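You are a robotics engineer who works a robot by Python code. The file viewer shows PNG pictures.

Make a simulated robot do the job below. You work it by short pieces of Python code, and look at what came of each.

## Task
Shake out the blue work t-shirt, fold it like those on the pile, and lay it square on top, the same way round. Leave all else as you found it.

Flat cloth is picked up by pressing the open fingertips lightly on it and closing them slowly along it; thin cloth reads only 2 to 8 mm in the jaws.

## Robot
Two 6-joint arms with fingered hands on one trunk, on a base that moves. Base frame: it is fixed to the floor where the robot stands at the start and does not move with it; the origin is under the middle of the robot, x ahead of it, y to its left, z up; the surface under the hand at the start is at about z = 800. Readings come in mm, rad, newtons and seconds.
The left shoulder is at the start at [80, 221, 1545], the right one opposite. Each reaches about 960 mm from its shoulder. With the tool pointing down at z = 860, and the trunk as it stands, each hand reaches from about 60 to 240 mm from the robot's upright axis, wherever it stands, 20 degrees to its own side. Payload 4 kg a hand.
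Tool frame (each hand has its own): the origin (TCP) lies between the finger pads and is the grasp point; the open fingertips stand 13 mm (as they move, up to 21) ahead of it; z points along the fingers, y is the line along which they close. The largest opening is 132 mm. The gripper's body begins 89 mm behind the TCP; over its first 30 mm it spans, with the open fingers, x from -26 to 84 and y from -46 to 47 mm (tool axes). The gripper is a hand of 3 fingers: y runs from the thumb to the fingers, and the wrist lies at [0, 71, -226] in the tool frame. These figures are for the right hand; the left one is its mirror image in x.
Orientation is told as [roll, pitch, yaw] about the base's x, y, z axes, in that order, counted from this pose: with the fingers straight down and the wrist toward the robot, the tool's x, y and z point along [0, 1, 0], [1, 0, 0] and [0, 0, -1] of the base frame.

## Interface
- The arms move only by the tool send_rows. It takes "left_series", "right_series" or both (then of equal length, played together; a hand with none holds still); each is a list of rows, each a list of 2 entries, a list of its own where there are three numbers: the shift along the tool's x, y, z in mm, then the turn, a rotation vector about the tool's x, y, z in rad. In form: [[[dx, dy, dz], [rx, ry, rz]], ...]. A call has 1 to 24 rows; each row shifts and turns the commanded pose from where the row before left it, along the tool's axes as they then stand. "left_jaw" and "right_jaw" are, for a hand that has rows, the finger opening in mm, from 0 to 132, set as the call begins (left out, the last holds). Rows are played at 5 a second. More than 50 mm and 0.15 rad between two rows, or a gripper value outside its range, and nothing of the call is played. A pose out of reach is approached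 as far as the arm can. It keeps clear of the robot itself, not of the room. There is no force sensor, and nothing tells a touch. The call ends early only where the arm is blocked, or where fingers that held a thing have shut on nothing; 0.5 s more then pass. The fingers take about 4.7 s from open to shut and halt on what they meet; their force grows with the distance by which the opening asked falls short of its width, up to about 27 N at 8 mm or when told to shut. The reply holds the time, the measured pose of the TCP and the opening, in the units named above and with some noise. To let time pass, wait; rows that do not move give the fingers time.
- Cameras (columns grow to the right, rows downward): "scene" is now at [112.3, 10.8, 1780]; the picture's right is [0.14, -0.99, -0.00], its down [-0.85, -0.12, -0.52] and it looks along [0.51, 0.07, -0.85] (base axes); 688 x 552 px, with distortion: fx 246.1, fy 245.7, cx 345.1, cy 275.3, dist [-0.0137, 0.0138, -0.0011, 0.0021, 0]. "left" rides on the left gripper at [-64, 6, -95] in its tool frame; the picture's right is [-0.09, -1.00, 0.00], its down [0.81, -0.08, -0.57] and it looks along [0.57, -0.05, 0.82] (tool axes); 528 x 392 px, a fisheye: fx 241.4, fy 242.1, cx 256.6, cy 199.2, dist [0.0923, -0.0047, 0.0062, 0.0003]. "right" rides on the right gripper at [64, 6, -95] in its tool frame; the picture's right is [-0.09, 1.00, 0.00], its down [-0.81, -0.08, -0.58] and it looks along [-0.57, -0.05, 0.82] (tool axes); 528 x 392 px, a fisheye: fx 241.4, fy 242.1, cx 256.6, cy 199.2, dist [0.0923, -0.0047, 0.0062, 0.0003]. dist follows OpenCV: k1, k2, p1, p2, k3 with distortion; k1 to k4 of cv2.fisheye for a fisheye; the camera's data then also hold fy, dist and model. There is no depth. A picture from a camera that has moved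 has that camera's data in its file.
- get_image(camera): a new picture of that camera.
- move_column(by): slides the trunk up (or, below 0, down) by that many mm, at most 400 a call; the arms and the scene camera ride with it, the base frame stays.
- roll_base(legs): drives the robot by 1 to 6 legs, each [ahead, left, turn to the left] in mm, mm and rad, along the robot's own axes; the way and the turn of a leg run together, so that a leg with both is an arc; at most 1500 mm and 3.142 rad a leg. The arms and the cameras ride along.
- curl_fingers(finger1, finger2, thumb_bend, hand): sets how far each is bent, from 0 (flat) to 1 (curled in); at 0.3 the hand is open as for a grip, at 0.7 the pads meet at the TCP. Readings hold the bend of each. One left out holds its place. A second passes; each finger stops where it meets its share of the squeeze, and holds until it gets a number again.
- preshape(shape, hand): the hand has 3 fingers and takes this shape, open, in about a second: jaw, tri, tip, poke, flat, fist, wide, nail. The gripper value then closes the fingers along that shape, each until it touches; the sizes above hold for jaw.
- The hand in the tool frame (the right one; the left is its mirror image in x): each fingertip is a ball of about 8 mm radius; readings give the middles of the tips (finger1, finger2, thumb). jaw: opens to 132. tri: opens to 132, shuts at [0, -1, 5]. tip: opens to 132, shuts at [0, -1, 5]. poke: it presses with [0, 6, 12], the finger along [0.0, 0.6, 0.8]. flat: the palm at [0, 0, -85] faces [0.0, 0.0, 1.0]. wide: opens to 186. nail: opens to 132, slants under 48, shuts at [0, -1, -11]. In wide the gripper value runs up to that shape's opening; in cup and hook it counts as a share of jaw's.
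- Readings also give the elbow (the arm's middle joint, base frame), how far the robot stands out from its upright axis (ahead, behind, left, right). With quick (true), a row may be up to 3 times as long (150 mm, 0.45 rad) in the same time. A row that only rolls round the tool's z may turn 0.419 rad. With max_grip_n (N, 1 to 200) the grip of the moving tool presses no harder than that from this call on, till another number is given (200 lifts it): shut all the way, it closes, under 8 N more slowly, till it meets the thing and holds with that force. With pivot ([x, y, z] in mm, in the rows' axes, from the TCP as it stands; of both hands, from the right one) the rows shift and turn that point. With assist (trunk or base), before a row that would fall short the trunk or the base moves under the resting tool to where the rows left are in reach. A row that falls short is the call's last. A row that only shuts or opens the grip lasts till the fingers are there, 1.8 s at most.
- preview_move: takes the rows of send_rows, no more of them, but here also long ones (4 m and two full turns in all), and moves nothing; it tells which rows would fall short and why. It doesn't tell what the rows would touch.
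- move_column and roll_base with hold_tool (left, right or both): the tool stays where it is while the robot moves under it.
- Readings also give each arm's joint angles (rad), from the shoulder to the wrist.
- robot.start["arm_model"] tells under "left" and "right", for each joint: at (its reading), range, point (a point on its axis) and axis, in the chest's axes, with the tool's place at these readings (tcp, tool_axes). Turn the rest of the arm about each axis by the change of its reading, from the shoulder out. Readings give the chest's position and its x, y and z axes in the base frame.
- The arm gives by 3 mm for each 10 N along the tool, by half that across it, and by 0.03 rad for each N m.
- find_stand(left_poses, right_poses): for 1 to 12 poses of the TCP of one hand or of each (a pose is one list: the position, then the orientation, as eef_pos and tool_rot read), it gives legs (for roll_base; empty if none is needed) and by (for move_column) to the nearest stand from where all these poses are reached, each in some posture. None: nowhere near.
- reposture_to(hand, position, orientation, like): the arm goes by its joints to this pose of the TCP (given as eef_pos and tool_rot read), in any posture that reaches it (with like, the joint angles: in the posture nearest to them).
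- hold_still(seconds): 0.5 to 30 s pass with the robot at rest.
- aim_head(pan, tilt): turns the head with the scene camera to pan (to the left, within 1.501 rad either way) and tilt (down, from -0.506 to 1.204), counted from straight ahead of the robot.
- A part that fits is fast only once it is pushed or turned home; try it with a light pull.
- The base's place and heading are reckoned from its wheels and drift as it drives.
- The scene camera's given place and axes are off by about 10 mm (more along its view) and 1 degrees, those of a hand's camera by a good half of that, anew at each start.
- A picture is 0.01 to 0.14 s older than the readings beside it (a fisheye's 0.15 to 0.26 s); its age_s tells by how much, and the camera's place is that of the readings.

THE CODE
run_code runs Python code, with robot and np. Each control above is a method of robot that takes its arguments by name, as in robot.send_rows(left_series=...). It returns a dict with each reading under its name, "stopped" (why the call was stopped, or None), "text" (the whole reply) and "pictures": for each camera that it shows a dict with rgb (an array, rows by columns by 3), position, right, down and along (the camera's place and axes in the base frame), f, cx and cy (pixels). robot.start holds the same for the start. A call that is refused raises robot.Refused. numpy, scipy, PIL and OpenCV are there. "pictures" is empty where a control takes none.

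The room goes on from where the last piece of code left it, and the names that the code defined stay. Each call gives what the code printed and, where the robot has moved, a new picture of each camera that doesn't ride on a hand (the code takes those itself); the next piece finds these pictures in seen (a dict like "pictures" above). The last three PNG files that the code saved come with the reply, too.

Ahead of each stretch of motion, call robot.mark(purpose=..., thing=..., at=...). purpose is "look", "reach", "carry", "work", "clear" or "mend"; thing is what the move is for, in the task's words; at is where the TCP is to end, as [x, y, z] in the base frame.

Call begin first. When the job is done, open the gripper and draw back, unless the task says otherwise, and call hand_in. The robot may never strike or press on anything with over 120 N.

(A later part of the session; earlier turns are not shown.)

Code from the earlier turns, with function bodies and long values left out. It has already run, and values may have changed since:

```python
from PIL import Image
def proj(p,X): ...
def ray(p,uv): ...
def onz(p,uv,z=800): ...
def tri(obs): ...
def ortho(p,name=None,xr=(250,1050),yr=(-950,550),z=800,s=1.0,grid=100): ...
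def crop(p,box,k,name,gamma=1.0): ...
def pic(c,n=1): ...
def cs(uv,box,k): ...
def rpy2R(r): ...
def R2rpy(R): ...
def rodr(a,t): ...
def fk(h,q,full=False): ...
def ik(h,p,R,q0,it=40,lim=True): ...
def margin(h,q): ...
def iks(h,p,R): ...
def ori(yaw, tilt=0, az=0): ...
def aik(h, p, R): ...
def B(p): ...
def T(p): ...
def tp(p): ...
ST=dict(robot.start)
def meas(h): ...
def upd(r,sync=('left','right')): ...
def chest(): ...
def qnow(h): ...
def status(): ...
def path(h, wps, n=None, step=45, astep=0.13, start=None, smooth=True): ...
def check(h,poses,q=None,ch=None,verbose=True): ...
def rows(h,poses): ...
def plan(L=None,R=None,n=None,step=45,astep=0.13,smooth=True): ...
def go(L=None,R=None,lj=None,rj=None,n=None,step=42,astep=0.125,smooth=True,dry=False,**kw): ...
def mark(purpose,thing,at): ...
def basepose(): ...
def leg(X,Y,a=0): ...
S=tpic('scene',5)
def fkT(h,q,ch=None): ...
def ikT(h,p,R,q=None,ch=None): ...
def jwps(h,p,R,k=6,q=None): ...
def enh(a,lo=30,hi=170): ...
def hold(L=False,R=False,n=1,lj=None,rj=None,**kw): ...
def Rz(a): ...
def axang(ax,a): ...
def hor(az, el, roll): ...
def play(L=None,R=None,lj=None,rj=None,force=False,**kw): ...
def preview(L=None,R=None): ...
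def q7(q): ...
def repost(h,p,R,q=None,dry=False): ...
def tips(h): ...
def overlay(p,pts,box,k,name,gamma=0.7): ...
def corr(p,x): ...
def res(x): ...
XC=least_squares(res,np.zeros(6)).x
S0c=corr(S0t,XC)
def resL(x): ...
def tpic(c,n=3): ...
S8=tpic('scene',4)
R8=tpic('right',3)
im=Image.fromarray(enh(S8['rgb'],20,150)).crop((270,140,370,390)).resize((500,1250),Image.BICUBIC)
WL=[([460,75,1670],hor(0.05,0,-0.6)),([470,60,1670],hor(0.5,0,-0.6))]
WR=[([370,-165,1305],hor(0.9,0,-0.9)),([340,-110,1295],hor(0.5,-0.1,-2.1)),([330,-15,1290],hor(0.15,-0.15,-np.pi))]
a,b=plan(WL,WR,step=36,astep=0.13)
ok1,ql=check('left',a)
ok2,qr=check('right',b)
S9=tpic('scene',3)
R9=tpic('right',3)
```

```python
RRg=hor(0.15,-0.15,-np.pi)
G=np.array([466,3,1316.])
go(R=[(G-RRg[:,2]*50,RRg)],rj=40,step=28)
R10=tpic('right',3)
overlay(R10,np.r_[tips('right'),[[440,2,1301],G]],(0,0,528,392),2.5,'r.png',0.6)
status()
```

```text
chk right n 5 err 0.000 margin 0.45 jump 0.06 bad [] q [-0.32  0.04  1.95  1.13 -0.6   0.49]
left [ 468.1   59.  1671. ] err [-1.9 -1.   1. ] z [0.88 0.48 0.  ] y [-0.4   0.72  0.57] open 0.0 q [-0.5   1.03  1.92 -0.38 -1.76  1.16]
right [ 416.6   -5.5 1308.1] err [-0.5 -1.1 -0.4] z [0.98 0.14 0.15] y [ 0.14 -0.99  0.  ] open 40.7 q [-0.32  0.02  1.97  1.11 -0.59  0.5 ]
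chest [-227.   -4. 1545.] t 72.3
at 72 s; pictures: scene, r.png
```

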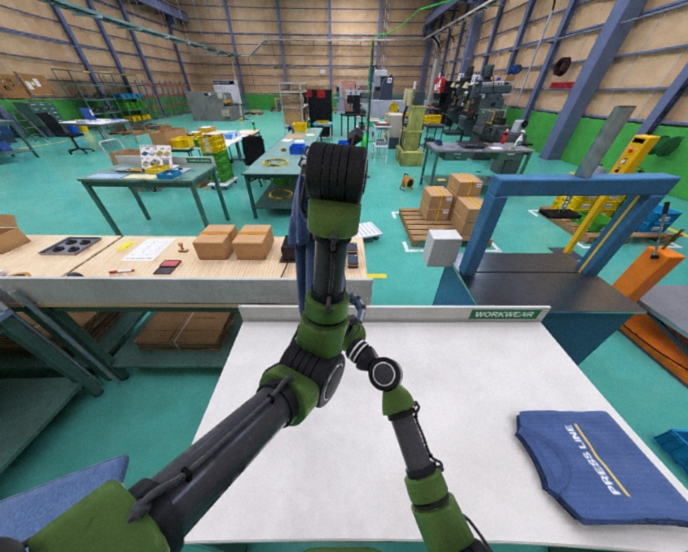

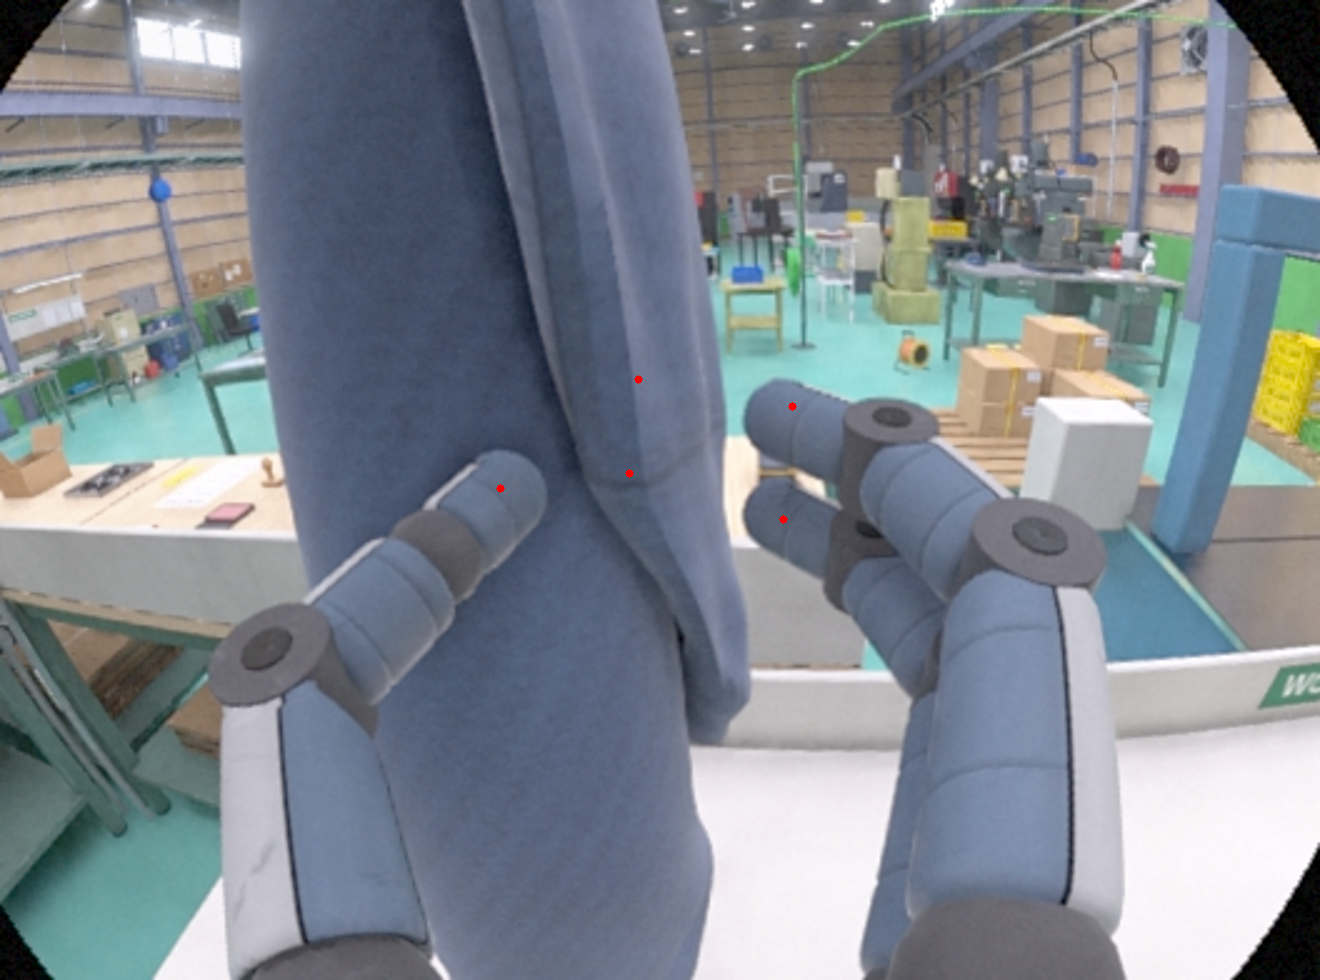

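```python
G=np.array([464,2,1314.])
go(R=[(G,RRg)],step=22)
Ra=tpic('right',1)
hold(R=True,n=2,rj=0)
status();print(ST['right_fingertips'])
Rb=tpic('right',1)
Image.fromarray(np.hstack([Ra['rgb'],Rb['rgb']])).resize((1584,588)).save('r.png')
```

```text
chk right n 4 err 0.000 margin 0.64 jump 0.04 bad [] q [-0.3   0.16  1.82  1.16 -0.61  0.46]
 chk right n 2 err 0.000 margin 0.75 jump 0.02 bad [] q [-0.3   0.16  1.82  1.16 -0.61  0.46]
left [ 468.2   59.  1671. ] err [-1.8 -1.   1. ] z [0.88 0.48 0.  ] y [-0.4   0.72  0.57] open 0.0 q [-0.5   1.03  1.92 -0.38 -1.76  1.16]
right [ 464.2    1.5 1313.4] err [ 0.2 -0.5 -0.6] z [0.98 0.14 0.15] y [ 0.14 -0.99  0.  ] open 0.0 q [-0.3   0.15  1.84  1.15 -0.6   0.47]
chest [-226.   -4. 1545.] t 77.4
[[12.3, 4.9, 6.0], [-11.5, 4.4, 4.7], [0.7, -7.1, 4.3]]
at 78 s; pictures: scene, r.png
```

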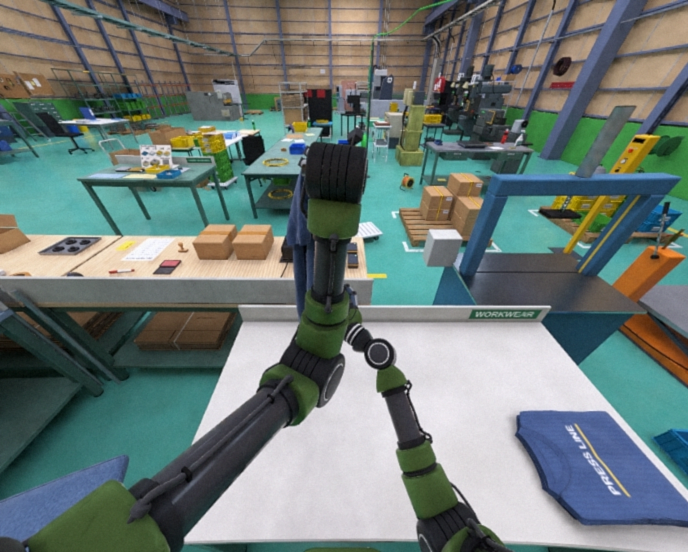

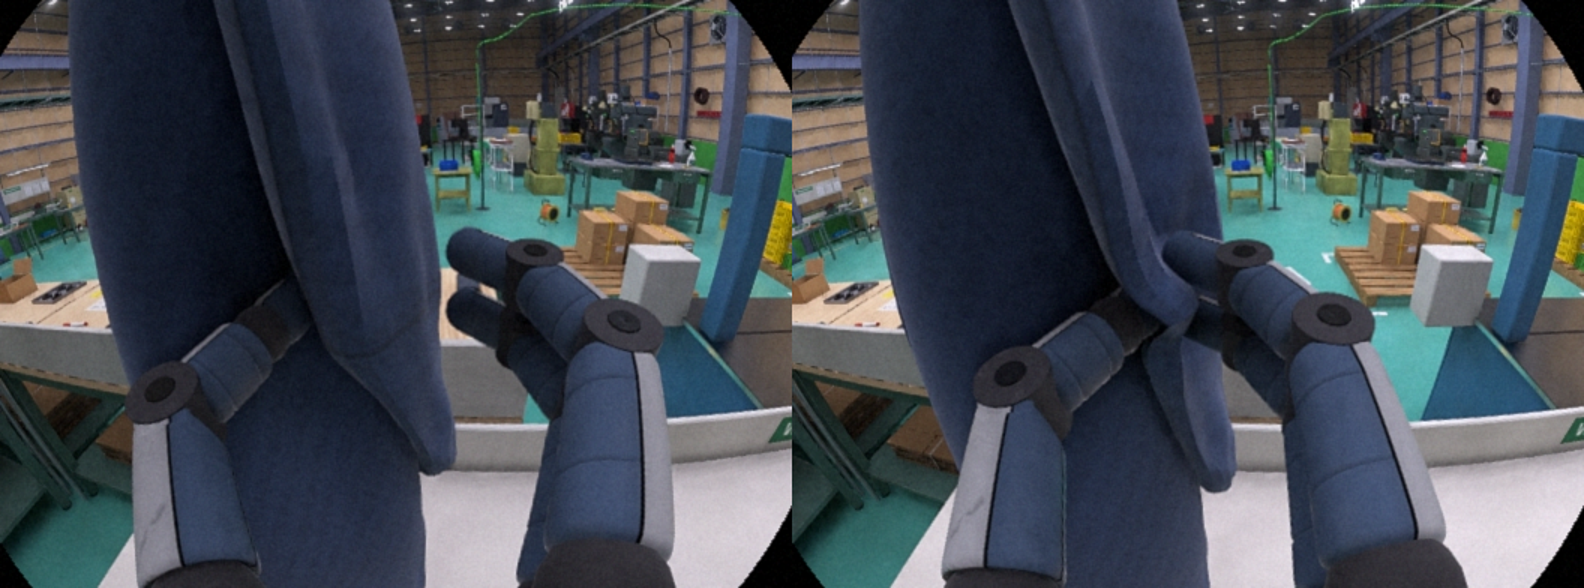

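```python
WL=[([450,140,1630],hor(0.1,0,-0.8)),([430,180,1570],hor(-0.25,-0.05,-1.0))]
WR=[([450,-120,1420],hor(0.2,-0.1,-np.pi+0.5)),([430,-180,1570],hor(0.25,-0.05,-np.pi+1.0))]
a,b=plan(WL,WR,step=36,astep=0.11)
print([round(np.linalg.norm(x[0]-y[0])) for x,y in zip(a,b)])
mark('work','blue work t-shirt',[430,0,1570])
play(a,b)
status()
S10=tpic('scene',3);crop(S10,(180,100,510,420),3.3,'c.png',0.7)
```

```text
[353, 344, 338, 335, 334, 333, 335, 339, 345, 354, 360]
 chk left n 11 err 0.000 margin 0.01 jump 0.13 bad [] q [ 0.16  0.72  2.24  0.75 -1.97  0.53]
 chk right n 11 err 0.000 margin 0.04 jump 0.14 bad [] q [ 0.12  0.72  2.24  0.73 -1.97  0.53]
left [ 428.4  179.4 1571.1] err [-1.6 -0.6  1.1] z [ 0.97 -0.25  0.05] y [0.09 0.53 0.84] open 0.0 q [ 0.16  0.72  2.27  0.76 -1.99  0.55]
right [ 429.6 -179.  1569.8] err [-0.4  1.  -0.2] z [0.97 0.25 0.05] y [ 0.09 -0.53  0.84] open 0.0 q [ 0.12  0.72  2.26  0.73 -1.98  0.55]
chest [-226.   -4. 1545.] t 81.1
at 81 s; pictures: scene, c.png
```

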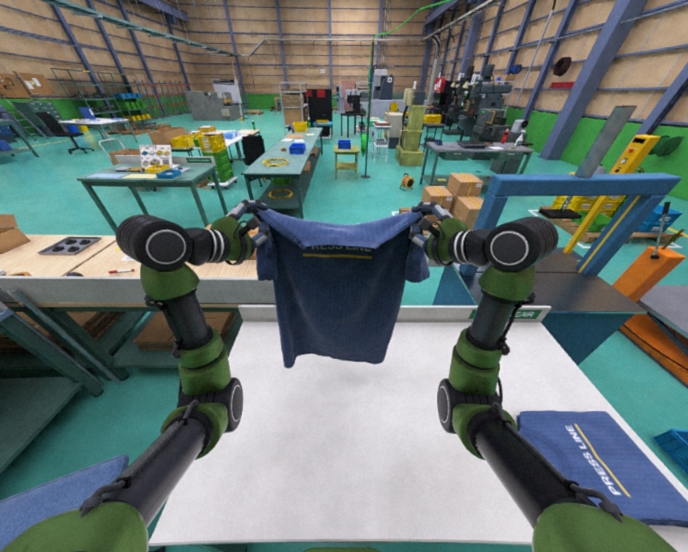

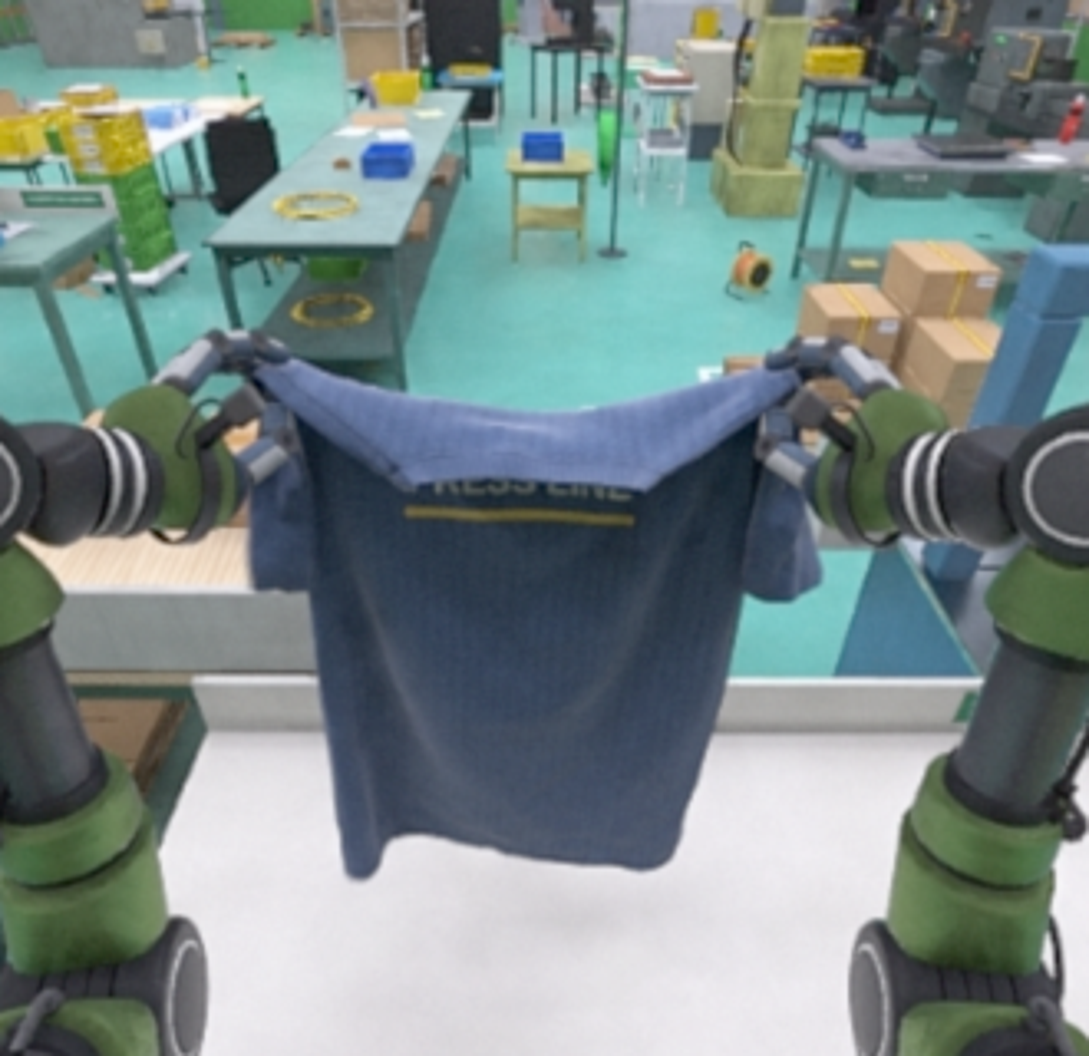

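```python
def LR(x,z,el,hw=188):
    return (np.array([x,hw,z],float),hor(-0.2,el,-1.1)),(np.array([x,-hw,z],float),hor(0.2,el,-np.pi+1.1))
seq=[(455,1600,-0.2,184),(490,1650,-0.36,188),(520,1690,-0.48,188),(520,1690,-0.48,188),(450,1570,-0.2,188),(450,1570,-0.2,188)]
seq+= [(490,1640,-0.36,188),(520,1690,-0.48,188),(520,1690,-0.48,188),(450,1570,-0.2,188),(450,1570,-0.2,188)]*2
a=[LR(*s)[0] for s in seq];b=[LR(*s)[1] for s in seq]
mark('work','blue work t-shirt',[450,0,1570])
play(a,b,quick=True)
upd(robot.hold_still(seconds=1.0),sync=())
status()
S11=tpic('scene',3);crop(S11,(180,100,510,420),3.3,'c.png',0.7)
for uv in [(285,387),(250,376)]:print(onz(S0c,uv,0).round(),onz(S0c,uv,400).round())
Sc=corr(S,XC)
for uv in [(510,419),(275,383),(215,375)]:print(onz(Sc,uv,0).round())
for uv in [(298,430),(389,436),(345,392)]:print(onz(Sc,uv,200).round())
```

```text
chk left n 16 err 0.000 margin 0.18 jump 0.32 bad [] q [ 0.13  0.64  2.23  0.6  -1.78  0.34]
 chk right n 16 err 0.000 margin 0.19 jump 0.32 bad [] q [ 0.1   0.64  2.23  0.58 -1.77  0.35]
left [ 446.6  187.6 1571.7] err [-3.4 -0.4  1.7] z [ 0.96 -0.2   0.2 ] y [-0.08  0.48  0.87] open 0.0 q [ 0.14  0.64  2.26  0.61 -1.79  0.35]
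right [ 447.6 -188.3 1570.6] err [-2.4 -0.3  0.6] z [0.96 0.19 0.2 ] y [-0.08 -0.48  0.87] open 0.0 q [ 0.11  0.64  2.26  0.59 -1.78  0.36]
chest [-226.   -4. 1545.] t 87.1
[ 13. 482.   0.] [-31. 399. 400.]
[ 92. 724.   0.] [ 30. 586. 400.]
[   14. -1037.     0.]
[ 15. 479.   0.]
[  6. 894.   0.]
[-214.  237.  200.]
[-174. -256.  200.]
[  8.   8. 200.]
at 87 s; pictures: scene, c.png
```

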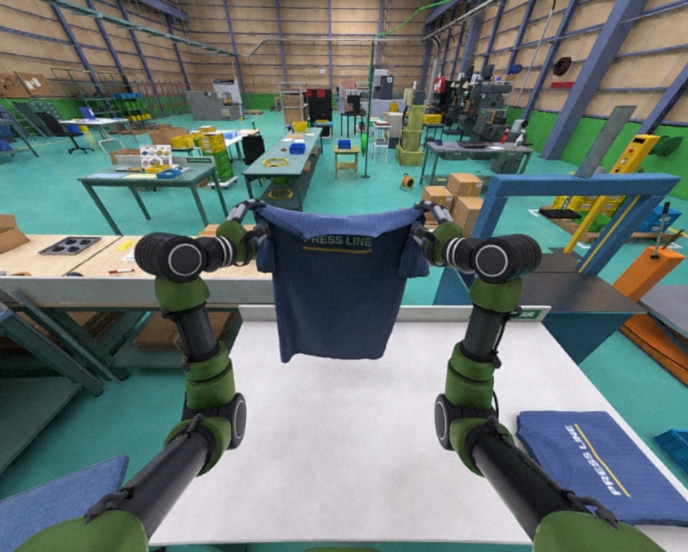

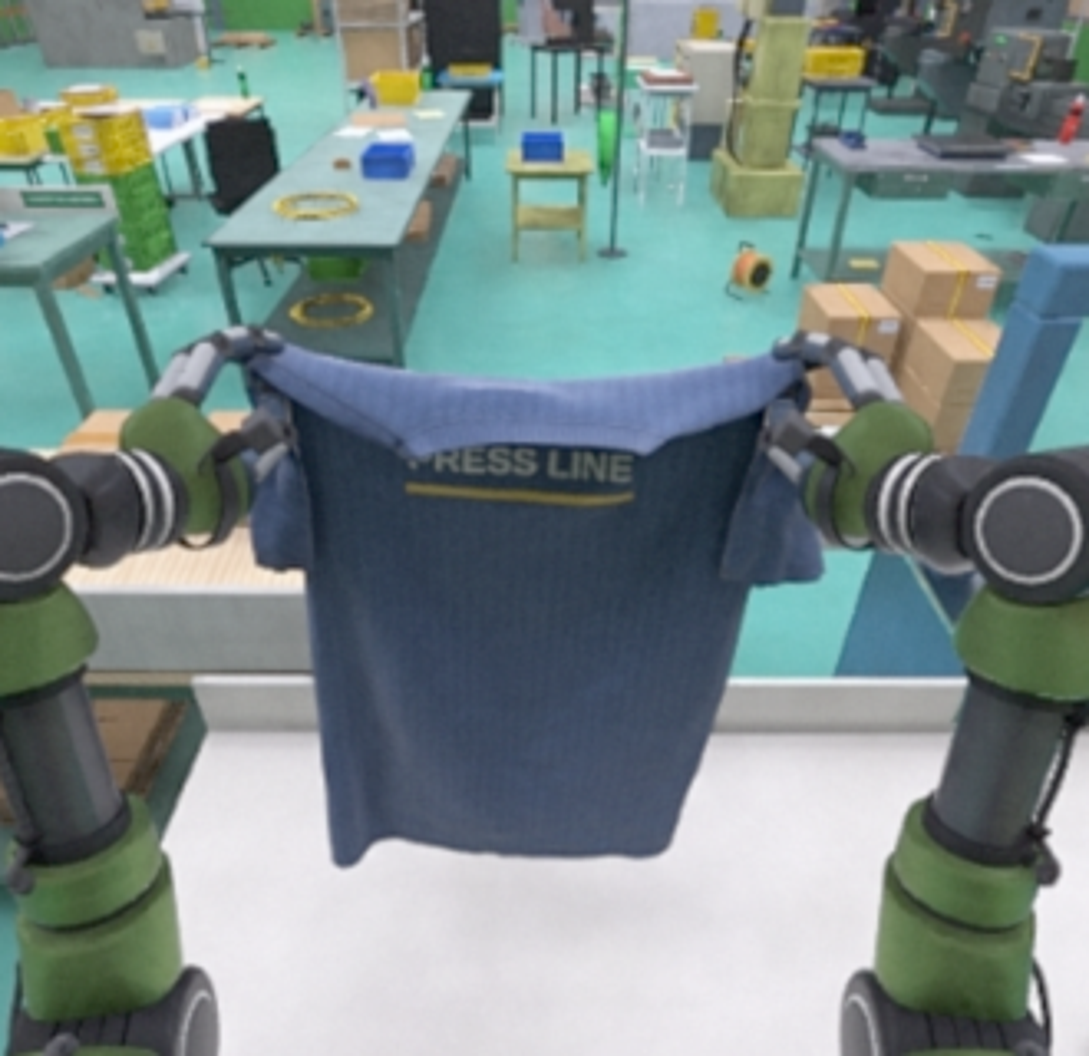

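```python
def onX(p,uv,X):
    v=ray(p,uv); return p['position']+v*(X-p['position'][0])/v[0]
print('hem',[onX(S11,cs(u,(180,100),3.3),465).round() for u in [(345,865),(520,855),(665,855)]])
def chs(X,Y,psi,cz): return (np.array([X,Y,cz])+Rz(psi)@np.array([6,0,0]),Rz(psi))
def segd(a0,a1,b0,b1):
    t=np.linspace(0,1,9)[:,None];A=a0+(a1-a0)*t;Bq=b0+(b1-b0)*t
    return np.linalg.norm(A[:,None]-Bq[None],axis=2).min()
def links(h,q,ch):
    c,A=ch;p,R,ax,pt=fk(h,q,True);P=[c+A@x for x in (pt[1],pt[2],pt[4],p-R[:,2]*110,p)]
    cam=c+A@(p+R@np.array([64 if h=='right' else -64,6,-95]))
    return [(P[0],P[1],70),(P[1],P[2],55),(P[2],P[3],50),(P[3],P[4],35),(P[3],cam,22)]
def sim(a,b,ch,ql=None,qr=None):
    c,A=ch;Q={'left':qnow('left') if ql is None else ql,'right':qnow('right') if qr is None else qr}
    W=dict(left=0,right=0);M=dict(left=9,right=9);S5=dict(left=9,right=9);cl=1e9;low=1e9
    for i in range(len(a)):
        Ls={}
        for h,x in (('left',a),('right',b)):
            Q[h],e=ik(h,A.T@(x[i][0]-c),A.T@x[i][1],Q[h],60);W[h]=max(W[h],e);M[h]=min(M[h],margin(h,Q[h]));S5[h]=min(S5[h],abs(Q[h][4]));Ls[h]=links(h,Q[h],ch)
        cl=min(cl,min(segd(u[0],u[1],v[0],v[1])-u[2]-v[2] for u in Ls['left'] for v in Ls['right']))
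    return 'err %.3f %.3f marg %.2f %.2f q5 %.2f %.2f clear %.0f'%(W['left'],W['right'],M['left'],M['right'],S5['left'],S5['right'],cl),Q
Xc=300;HW=192
def laypose(y,z,t,psi):
    el=-0.25+1.05*t
    return (np.array([Xc-HW,y,z]),hor(psi*(1-t)*0.9+1.2*t,el,-1.2-0.37*t)),(np.array([Xc+HW,y,z]),hor((psi+0.1)*(1-t)+1.3*t,el,-np.pi+1.2+0.37*t))
for psi in [0.8,1.0,1.2]:
  for bx in [-250,-290]:
    for dy in [700,780]:
        ts=np.linspace(0,1,12);P_=[laypose(dy-680*t,1460-620*t,t,psi) for t in ts]
        print(psi,bx,dy,sim([x[0] for x in P_],[x[1] for x in P_],chs(bx,0,psi,1435))[0])
```

```text
hem [array([465., 231., 908.]), array([465.,  14., 931.]), array([ 465., -164.,  930.])]
0.8 -250 700 err 0.000 0.000 marg 0.11 0.27 q5 1.56 0.64 clear -56
0.8 -250 780 err 0.000 3.946 marg 0.18 0.00 q5 1.48 0.47 clear 139
0.8 -290 700 err 0.000 3.953 marg 0.15 0.00 q5 1.49 0.50 clear 111
0.8 -290 780 err 0.000 3.906 marg 0.20 0.00 q5 1.42 0.47 clear 122
1.0 -250 700 err 0.000 0.000 marg 0.14 0.20 q5 1.48 1.01 clear -71
1.0 -250 780 err 0.000 3.899 marg 0.20 0.00 q5 1.35 0.58 clear 125
1.0 -290 700 err 0.000 0.000 marg 0.18 0.24 q5 1.41 0.90 clear -66
1.0 -290 780 err 0.000 0.201 marg 0.24 0.00 q5 1.28 0.59 clear -38
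1.2 -250 700 err 0.000 0.000 marg 0.18 0.12 q5 1.36 1.22 clear -74
1.2 -250 780 err 0.000 3.851 marg 0.24 0.00 q5 1.21 0.84 clear 116
1.2 -290 700 err 0.000 0.000 marg 0.23 0.16 q5 1.29 1.15 clear -76
1.2 -290 780 err 0.000 3.808 marg 0.28 0.00 q5 1.14 0.82 clear 77
at 87 s; pictures: none, as the robot has not moved
```

```python
def one(dy,z,t,psi,bx,cz):
    l,r=laypose(dy,z,t,psi);ch=chs(bx,0,psi,cz)
    ql=ikT('left',l[0],l[1],np.array([0,.3,1.6,.3,-1.6,0]),ch);qr=ikT('right',r[0],r[1],np.array([0.3,.5,1.2,.3,-1.6,0]),ch)
    if ql is None or qr is None: return 'none',ql is None,qr is None
    return sim([l],[r],ch,ql,qr)[0][-11:],ql.round(1).tolist(),qr.round(1).tolist(),links('left',ql,ch)[0][1].round().tolist(),links('right',qr,ch)[0][1].round().tolist()
for psi in [0.8,1.1]:
  for z,t in [(1100,0.6),(840,1)]:
    for dy in [150,250,350,450,550]:
        print(psi,z,dy,*one(dy,z,t,psi,-250,1435))
```

```text
0.8 1100 150 none True False
0.8 1100 250 79 clear 47 [-1.1, 0.1, 2.1, -0.5, -2.0, 1.2] [0.4, 0.4, 1.7, 0.4, -1.8, -0.5] [-277.0, 189.0, 1067.0] [133.0, -32.0, 1104.0]
0.8 1100 350 7 clear 116 [-0.8, 0.1, 2.2, -0.4, -1.9, 0.9] [0.3, 0.5, 1.5, 0.4, -1.7, -0.4] [-289.0, 210.0, 1064.0] [149.0, 14.0, 1126.0]
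0.8 1100 450 2 clear 168 [-0.6, 0.1, 2.1, -0.3, -1.8, 0.7] [0.1, 0.7, 1.3, 0.3, -1.5, -0.3] [-282.0, 230.0, 1066.0] [166.0, 68.0, 1163.0]
0.8 1100 550 9 clear 201 [-0.3, 0.2, 2.0, -0.2, -1.7, 0.5] [-0.0, 0.9, 0.8, 0.3, -1.3, -0.3] [-260.0, 261.0, 1073.0] [186.0, 132.0, 1233.0]
0.8 840 150 .49 clear 5 [-1.2, 0.2, 1.4, -0.1, -1.6, 1.6] [0.5, 0.4, 1.1, 0.1, -1.5, -1.0] [-251.0, 174.0, 1074.0] [137.0, -46.0, 1104.0]
0.8 840 250 40 clear 69 [-0.9, 0.1, 1.5, -0.1, -1.6, 1.3] [0.3, 0.5, 0.9, 0.1, -1.4, -0.9] [-271.0, 200.0, 1068.0] [163.0, 0.0, 1130.0]
0.8 840 350 6 clear 150 [-0.7, 0.1, 1.5, -0.1, -1.6, 1.1] [0.2, 0.8, 0.4, 0.1, -1.2, -0.7] [-273.0, 219.0, 1067.0] [210.0, 73.0, 1206.0]
0.8 840 450 none False True
0.8 840 550 none False True
1.1 1100 150 none False True
1.1 1100 250 2 clear -13 [-1.3, 0.3, 1.9, -0.5, -1.9, 1.2] [0.9, 0.3, 1.8, 0.5, -1.9, -0.7] [-278.0, 147.0, 1083.0] [144.0, 7.0, 1096.0]
1.1 1100 350 80 clear 62 [-1.1, 0.2, 1.9, -0.4, -1.8, 1.0] [0.7, 0.4, 1.7, 0.4, -1.8, -0.6] [-282.0, 178.0, 1081.0] [157.0, 47.0, 1110.0]
1.1 1100 450 7 clear 128 [-0.8, 0.3, 1.9, -0.3, -1.8, 0.8] [0.5, 0.5, 1.5, 0.4, -1.7, -0.5] [-275.0, 210.0, 1086.0] [173.0, 95.0, 1135.0]
1.1 1100 550 0 clear 177 [-0.6, 0.4, 1.8, -0.2, -1.7, 0.7] [0.4, 0.7, 1.2, 0.3, -1.5, -0.4] [-259.0, 249.0, 1099.0] [191.0, 152.0, 1178.0]
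1.1 840 150 5 clear -38 [-1.3, 0.3, 1.2, -0.1, -1.6, 1.5] [0.9, 0.3, 1.3, 0.1, -1.5, -1.1] [-262.0, 135.0, 1091.0] [125.0, -6.0, 1087.0]
1.1 840 250 50 clear 24 [-1.1, 0.3, 1.3, -0.1, -1.6, 1.2] [0.8, 0.4, 1.2, 0.1, -1.5, -1.0] [-273.0, 166.0, 1085.0] [144.0, 30.0, 1100.0]
1.1 840 350 40 clear 89 [-0.9, 0.3, 1.3, -0.1, -1.5, 1.0] [0.6, 0.5, 0.9, 0.0, -1.4, -0.8] [-268.0, 196.0, 1087.0] [173.0, 80.0, 1129.0]
1.1 840 450 6 clear 182 [-0.7, 0.4, 1.2, -0.1, -1.5, 0.8] [0.4, 0.9, 0.2, 0.0, -1.1, -0.7] [-250.0, 232.0, 1100.0] [234.0, 168.0, 1235.0]
1.1 840 550 none False True
at 87 s; pictures: none, as the robot has not moved
```

```python
PSI=0.88;BX=-245;Xc=300;HW=192
def laypose(y,z,t,psi=None):
    el=-0.25+1.1*t
    return (np.array([Xc-HW,y,z]),hor(1.1+0.15*t,el,-1.3-0.27*t)),(np.array([Xc+HW,y,z]),hor(1.2+0.2*t,el,-np.pi+1.3+0.27*t))
def sweep(y0,y1,z0,z1,t0,t1,n):
    v=np.ones(n);v[0]=v[-1]=0.6;ts=np.cumsum(v)/v.sum()
    P_=[laypose(y0+(y1-y0)*s,z0+(z1-z0)*s,t0+(t1-t0)*s) for s in ts];return [x[0] for x in P_],[x[1] for x in P_]
l,r=laypose(690,1460,0);ch=chs(BX,0,PSI,1435)
ql=ikT('left',*l,qnow('left'),ch);qr=ikT('right',*r,qnow('right'),ch);print(ql,qr)
s,Q=sim(*sweep(690,300,1460,1090,0,0.45,14),ch,ql,qr);print(s,Q)
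s,Q=sim(*sweep(300,590,1090,1090,0.45,0.45,8),ch,Q['left'],Q['right']);print(s,Q)
s,Q=sim(*sweep(590,270,1090,838,0.45,1,14),ch,Q['left'],Q['right']);print(s,Q)
```

```text
[-0.19199096  0.70582786  1.99924671 -0.20204634 -1.570731    0.38153077] [-9.12181043e-04  1.31130523e+00  6.39469561e-01  5.79350194e-01
 -9.46464159e-01 -3.02392728e-01]
err 0.000 0.000 marg 0.19 0.35 q5 1.60 1.03 clear 44 {'left': array([-1.09786546,  0.1123423 ,  2.00338553, -0.61388016, -1.8183909 ,
        1.2223827 ]), 'right': array([ 0.51085826,  0.3867443 ,  1.61517564,  0.55512085, -1.65487554,
       -0.68985341])}
err 0.000 0.000 marg 0.22 0.38 q5 1.51 1.11 clear 62 {'left': array([-0.38745585,  0.21550905,  1.86520943, -0.29698824, -1.51258581,
        0.68836581]), 'right': array([ 0.09215785,  0.92553001,  0.66792409,  0.42314431, -1.10537183,
       -0.51540168])}
err 0.000 0.000 marg 0.32 0.55 q5 1.53 1.15 clear 76 {'left': array([-0.93538847,  0.16211267,  1.46607398, -0.01859774, -1.62401505,
        1.30493908]), 'right': array([ 0.40937612,  0.53810178,  0.90655595,  0.0169868 , -1.43503601,
       -0.93105817])}
at 87 s; pictures: none, as the robot has not moved
```

```python
mark('carry','blue work t-shirt',[300,450,1460])
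r=upd(robot.roll_base(legs=[leg(BX,-240,PSI)]));print(basepose(),r['text'][:100])
l,r_=laypose(450,1570,0)
a,b=plan([l],[r_],step=30,astep=0.09)
print([round(np.linalg.norm(x[0]-y[0])) for x,y in zip(a,b)],sim(a,b,chest())[0])
play(a,b)
upd(robot.move_column(by=-110))
upd(robot.aim_head(pan=0.1,tilt=0.8),sync=())
status()
S12=tpic('scene',3);crop(S12,(180,60,510,400),3.3,'c.png',0.7)
```

```text
(array([-242.304672  , -251.70045215]), 0.8464) t: 90.7
left_eef_pos: [289.8, 324.6, 1572.6]
left_tool_rot: [-1.995, -1.063, 2.789]
left_opening: 0.
[372, 367, 362, 359, 357, 356, 356, 357, 359, 363, 367, 373, 380, 384] err 0.000 0.000 marg 0.23 0.18 q5 1.57 0.76 clear 224
 chk left n 14 err 0.000 margin 0.23 jump 0.06 bad [] q [-0.14  0.71  2.   -0.19 -1.57  0.37]
 chk right n 14 err 0.000 margin 0.18 jump 0.42 bad [] q [-0.05  1.52  0.21  0.69 -0.76 -0.47]
left [ 109.5  451.2 1459. ] err [ 0.5  0.6 -0.7] z [0.44 0.86 0.25] y [-0.34 -0.09  0.93] open 0.0 q [-0.14  0.71  2.02 -0.19 -1.58  0.37]
right [ 493.3  453.3 1459.8] err [ 0.5  0.3 -0.8] z [0.35 0.9  0.25] y [ 0.16 -0.32  0.93] open 0.0 q [-0.05  1.42  0.43  0.61 -0.85 -0.37]
chest [-242. -244. 1435.] t 98.2
at 98 s; pictures: scene, c.png
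```

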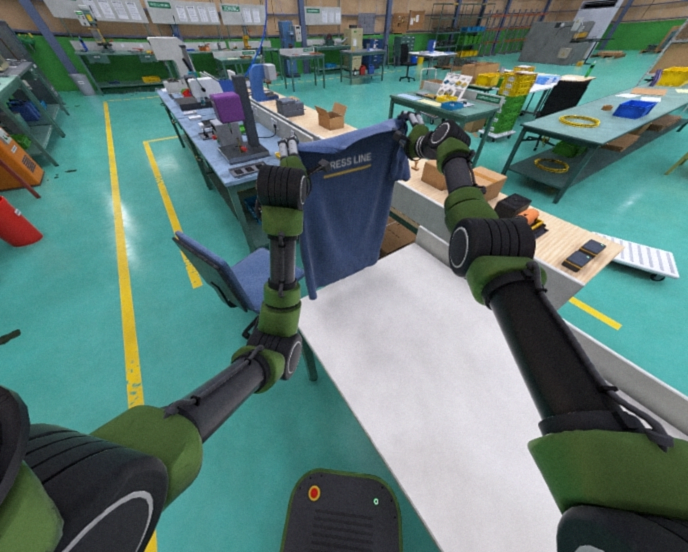

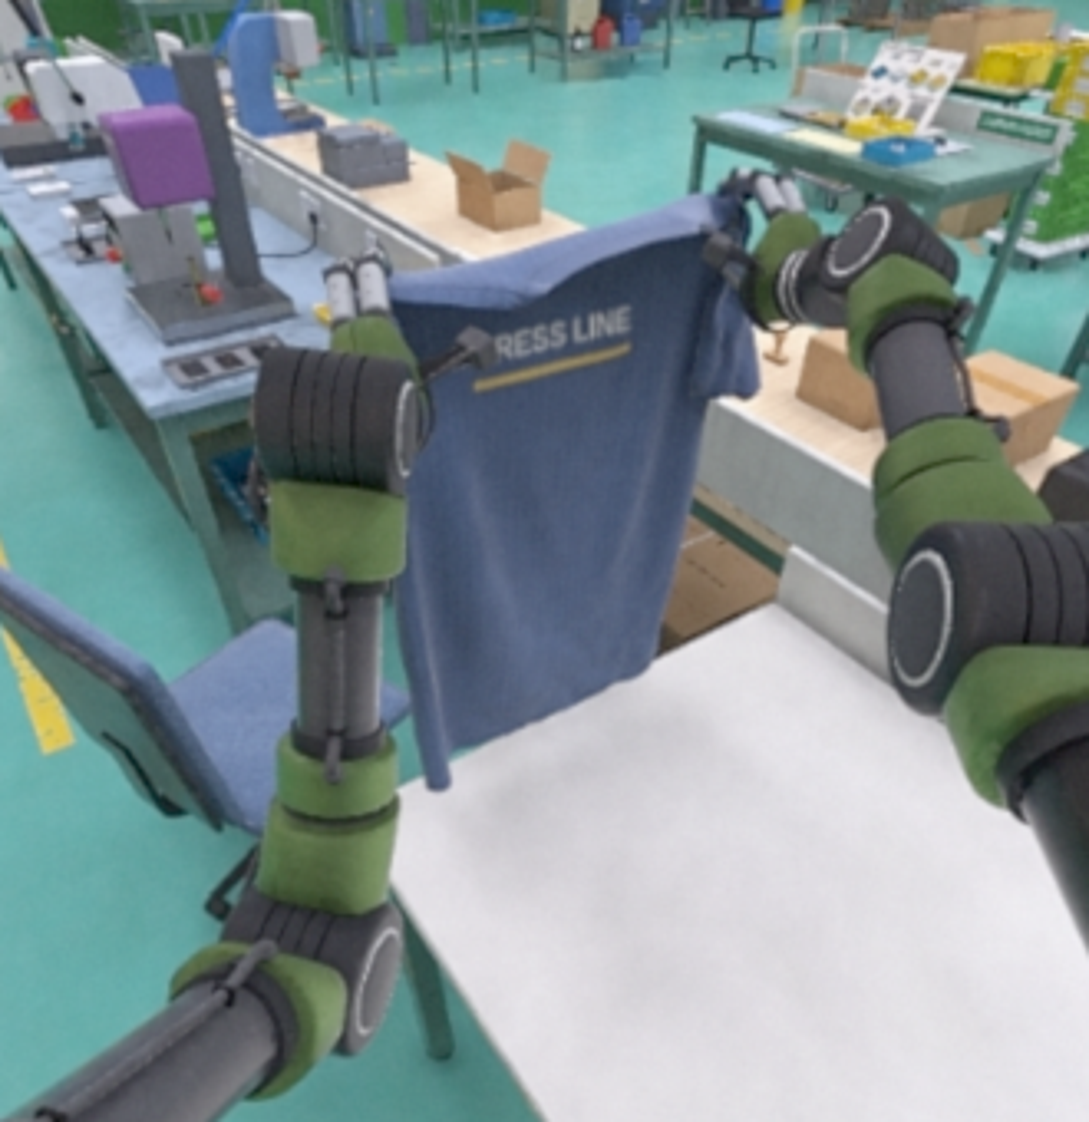

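```python
ortho(S12,'o.png',xr=(-150,900),yr=(-600,700),s=0.8)
def onY(p,uv,Y):
    v=ray(p,uv); return p['position']+v*(Y-p['position'][1])/v[1]
print([onY(S12,cs(u,(180,60),3.3),465).round() for u in [(438,790),(460,748),(560,705),(648,668)]])
```

```text
[array([109., 465., 821.]), array([148., 465., 881.]), array([311., 465., 863.]), array([476., 465., 844.])]
at 98 s; pictures: o.png
```

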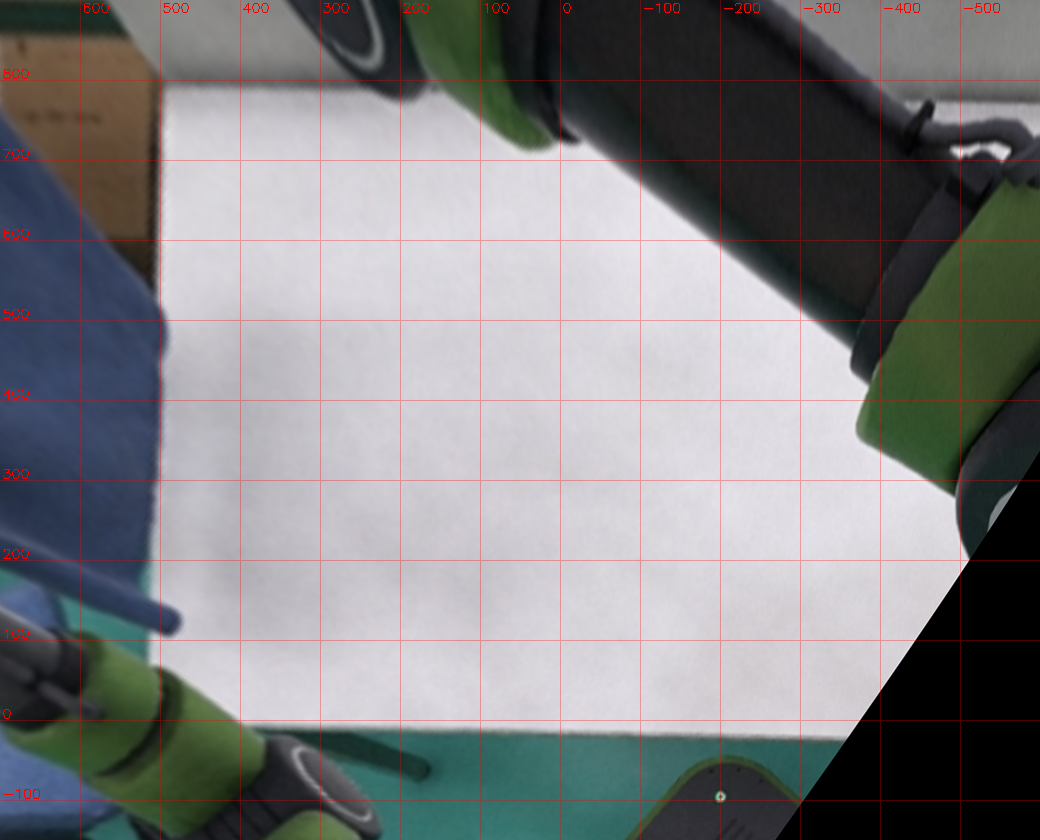

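```python
a,b=sweep(450,75,1460,1070,0,0.45,14)
print(sim(a,b,chest())[0])
mark('carry','blue work t-shirt',[300,75,1070])
play(a,b)
status()
S13=tpic('scene',3);crop(S13,(220,160,520,460),3.5,'c.png',0.7)
```

```text
err 0.000 0.000 marg 0.26 0.44 q5 1.59 0.95 clear 65
 chk left n 14 err 0.000 margin 0.26 jump 0.09 bad [] q [-1.01  0.07  2.   -0.59 -1.75  1.21]
 chk right n 14 err 0.000 margin 0.44 jump 0.22 bad [] q [ 0.42  0.42  1.52  0.54 -1.57 -0.68]
left [ 108.6   75.4 1069.6] err [ 0.6  0.4 -0.4] z [ 0.38  0.89 -0.24] y [-0.05  0.28  0.96] open 0.0 q [-1.02  0.06  2.   -0.6  -1.75  1.22]
right [ 492.9   74.4 1068.1] err [ 0.9 -0.6 -1.9] z [ 0.27  0.93 -0.24] y [0.21 0.18 0.96] open 0.0 q [ 0.43  0.41  1.52  0.54 -1.56 -0.69]
chest [-243. -248. 1435.] t 102.8
at 103 s; pictures: scene, c.png
```

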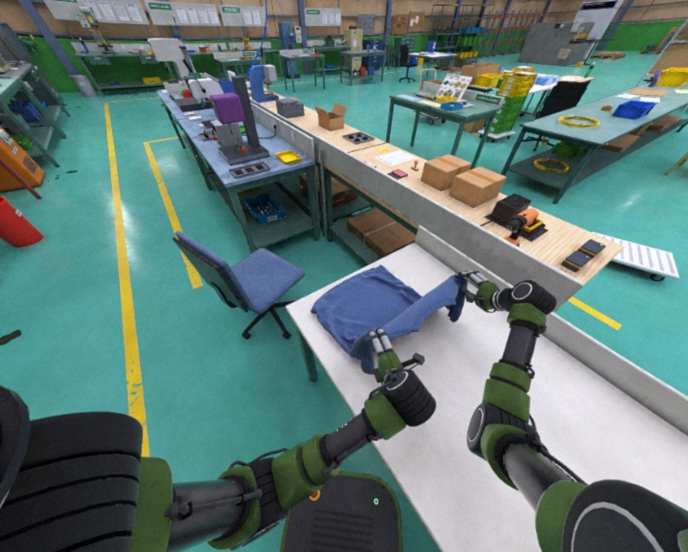

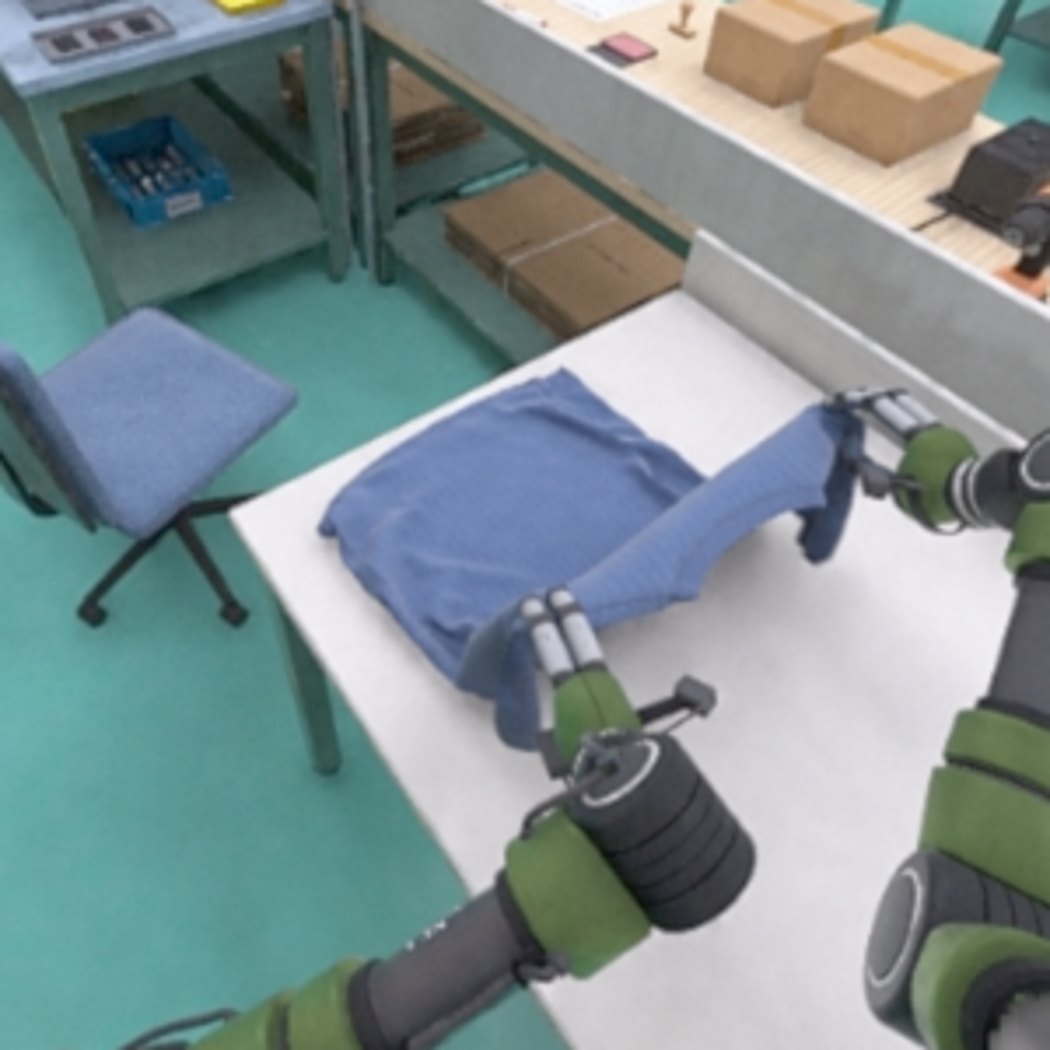

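```python
mark('carry','blue work t-shirt',[300,75,1070])
p,h=basepose()
r=upd(robot.roll_base(legs=[leg(p[0],p[1]-265,h)],hold_tool='both'));print(r['text'][:200],basepose())
status()
S14=tpic('scene',3);ortho(S14,'o.png',xr=(-100,800),yr=(-300,600),s=1.2)
```

```text
t: 109.4
left_eef_pos: [400.8, 28.2, 1069.3]
left_tool_rot: [-0.55, -1.285, 1.92]
left_opening: 0.0
left_shape: jaw
left_bend: [0.7, 0.71, 0.7]
left_fingertips: [[-12.4, 5.9, 6.1], [11.9, 4.7, 5.2], [ (array([-244.99903024, -515.22151475]), 0.8453999999999999)
left [ 110.4   74.1 1069.3] err [0. 0. 0.] z [ 0.38  0.89 -0.24] y [-0.05  0.28  0.96] open 0.0 q [-0.36  0.17  1.87 -0.3  -1.46  0.7 ]
right [ 495.    74.2 1067.8] err [0. 0. 0.] z [ 0.27  0.93 -0.24] y [0.21 0.19 0.96] open 0.0 q [ 0.06  0.99  0.49  0.45 -1.   -0.57]
chest [-241. -512. 1435.] t 109.4
at 110 s; pictures: scene, o.png
```

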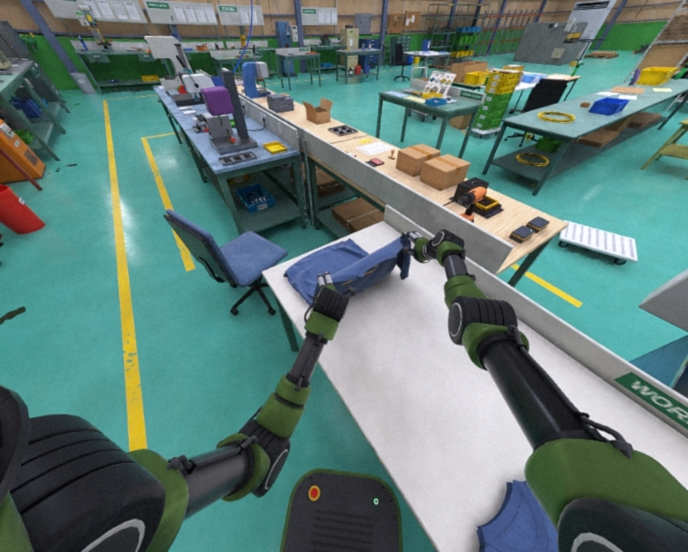

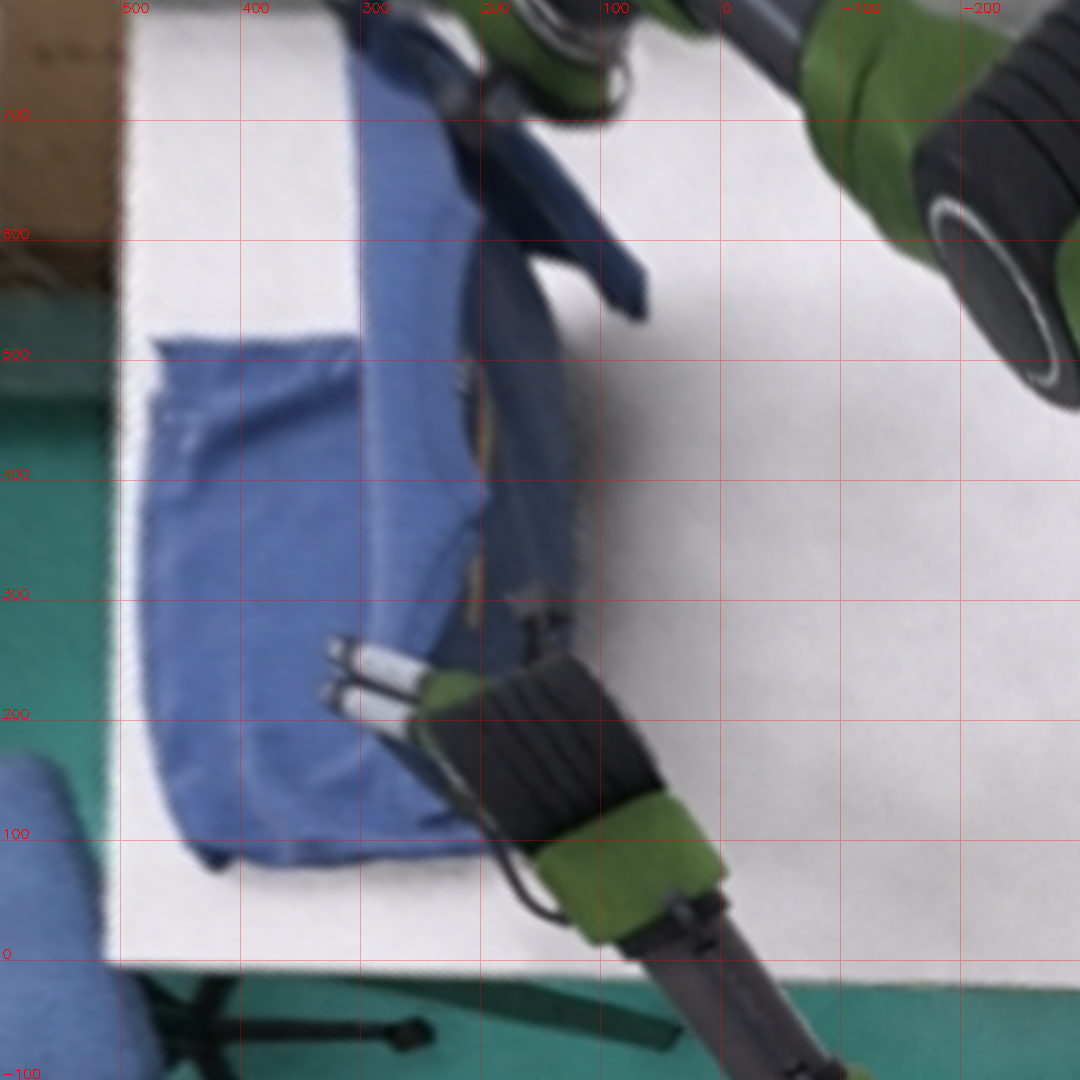

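```python
a,b=sweep(74,-250,1068,880,0.45,1,13)
print(sim(a,b,chest())[0])
mark('carry','blue work t-shirt',[300,-250,840])
play(a,b)
upd(robot.aim_head(pan=0.0,tilt=1.0),sync=())
status()
S15=tpic('scene',3);ortho(S15,'o.png',xr=(-100,800),yr=(-500,550),s=1.1)
La=tpic('left',2);Ra=tpic('right',2)
Image.fromarray(np.hstack([La['rgb'],Ra['rgb']])).resize((1584,588)).save('r.png')
```

```text
err 0.000 0.000 marg 0.24 0.44 q5 1.49 1.05 clear 64
 chk left n 13 err 0.000 margin 0.24 jump 0.05 bad [] q [-0.92  0.15  1.61 -0.02 -1.75  1.32]
 chk right n 13 err 0.000 margin 0.44 jump 0.13 bad [] q [ 0.37  0.53  1.05  0.02 -1.57 -0.92]
left [ 109.1 -249.4  880.5] err [1.1 0.6 0.5] z [ 0.21  0.63 -0.75] y [0.24 0.71 0.66] open 0.0 q [-0.92  0.15  1.62 -0.02 -1.76  1.32]
right [ 490.9 -251.3  880.7] err [-1.1 -1.3  0.7] z [ 0.11  0.65 -0.75] y [0.13 0.74 0.66] open 0.0 q [ 0.37  0.52  1.08  0.02 -1.58 -0.93]
chest [-242. -513. 1435.] t 114.6
at 116 s; pictures: scene, o.png, r.png
```

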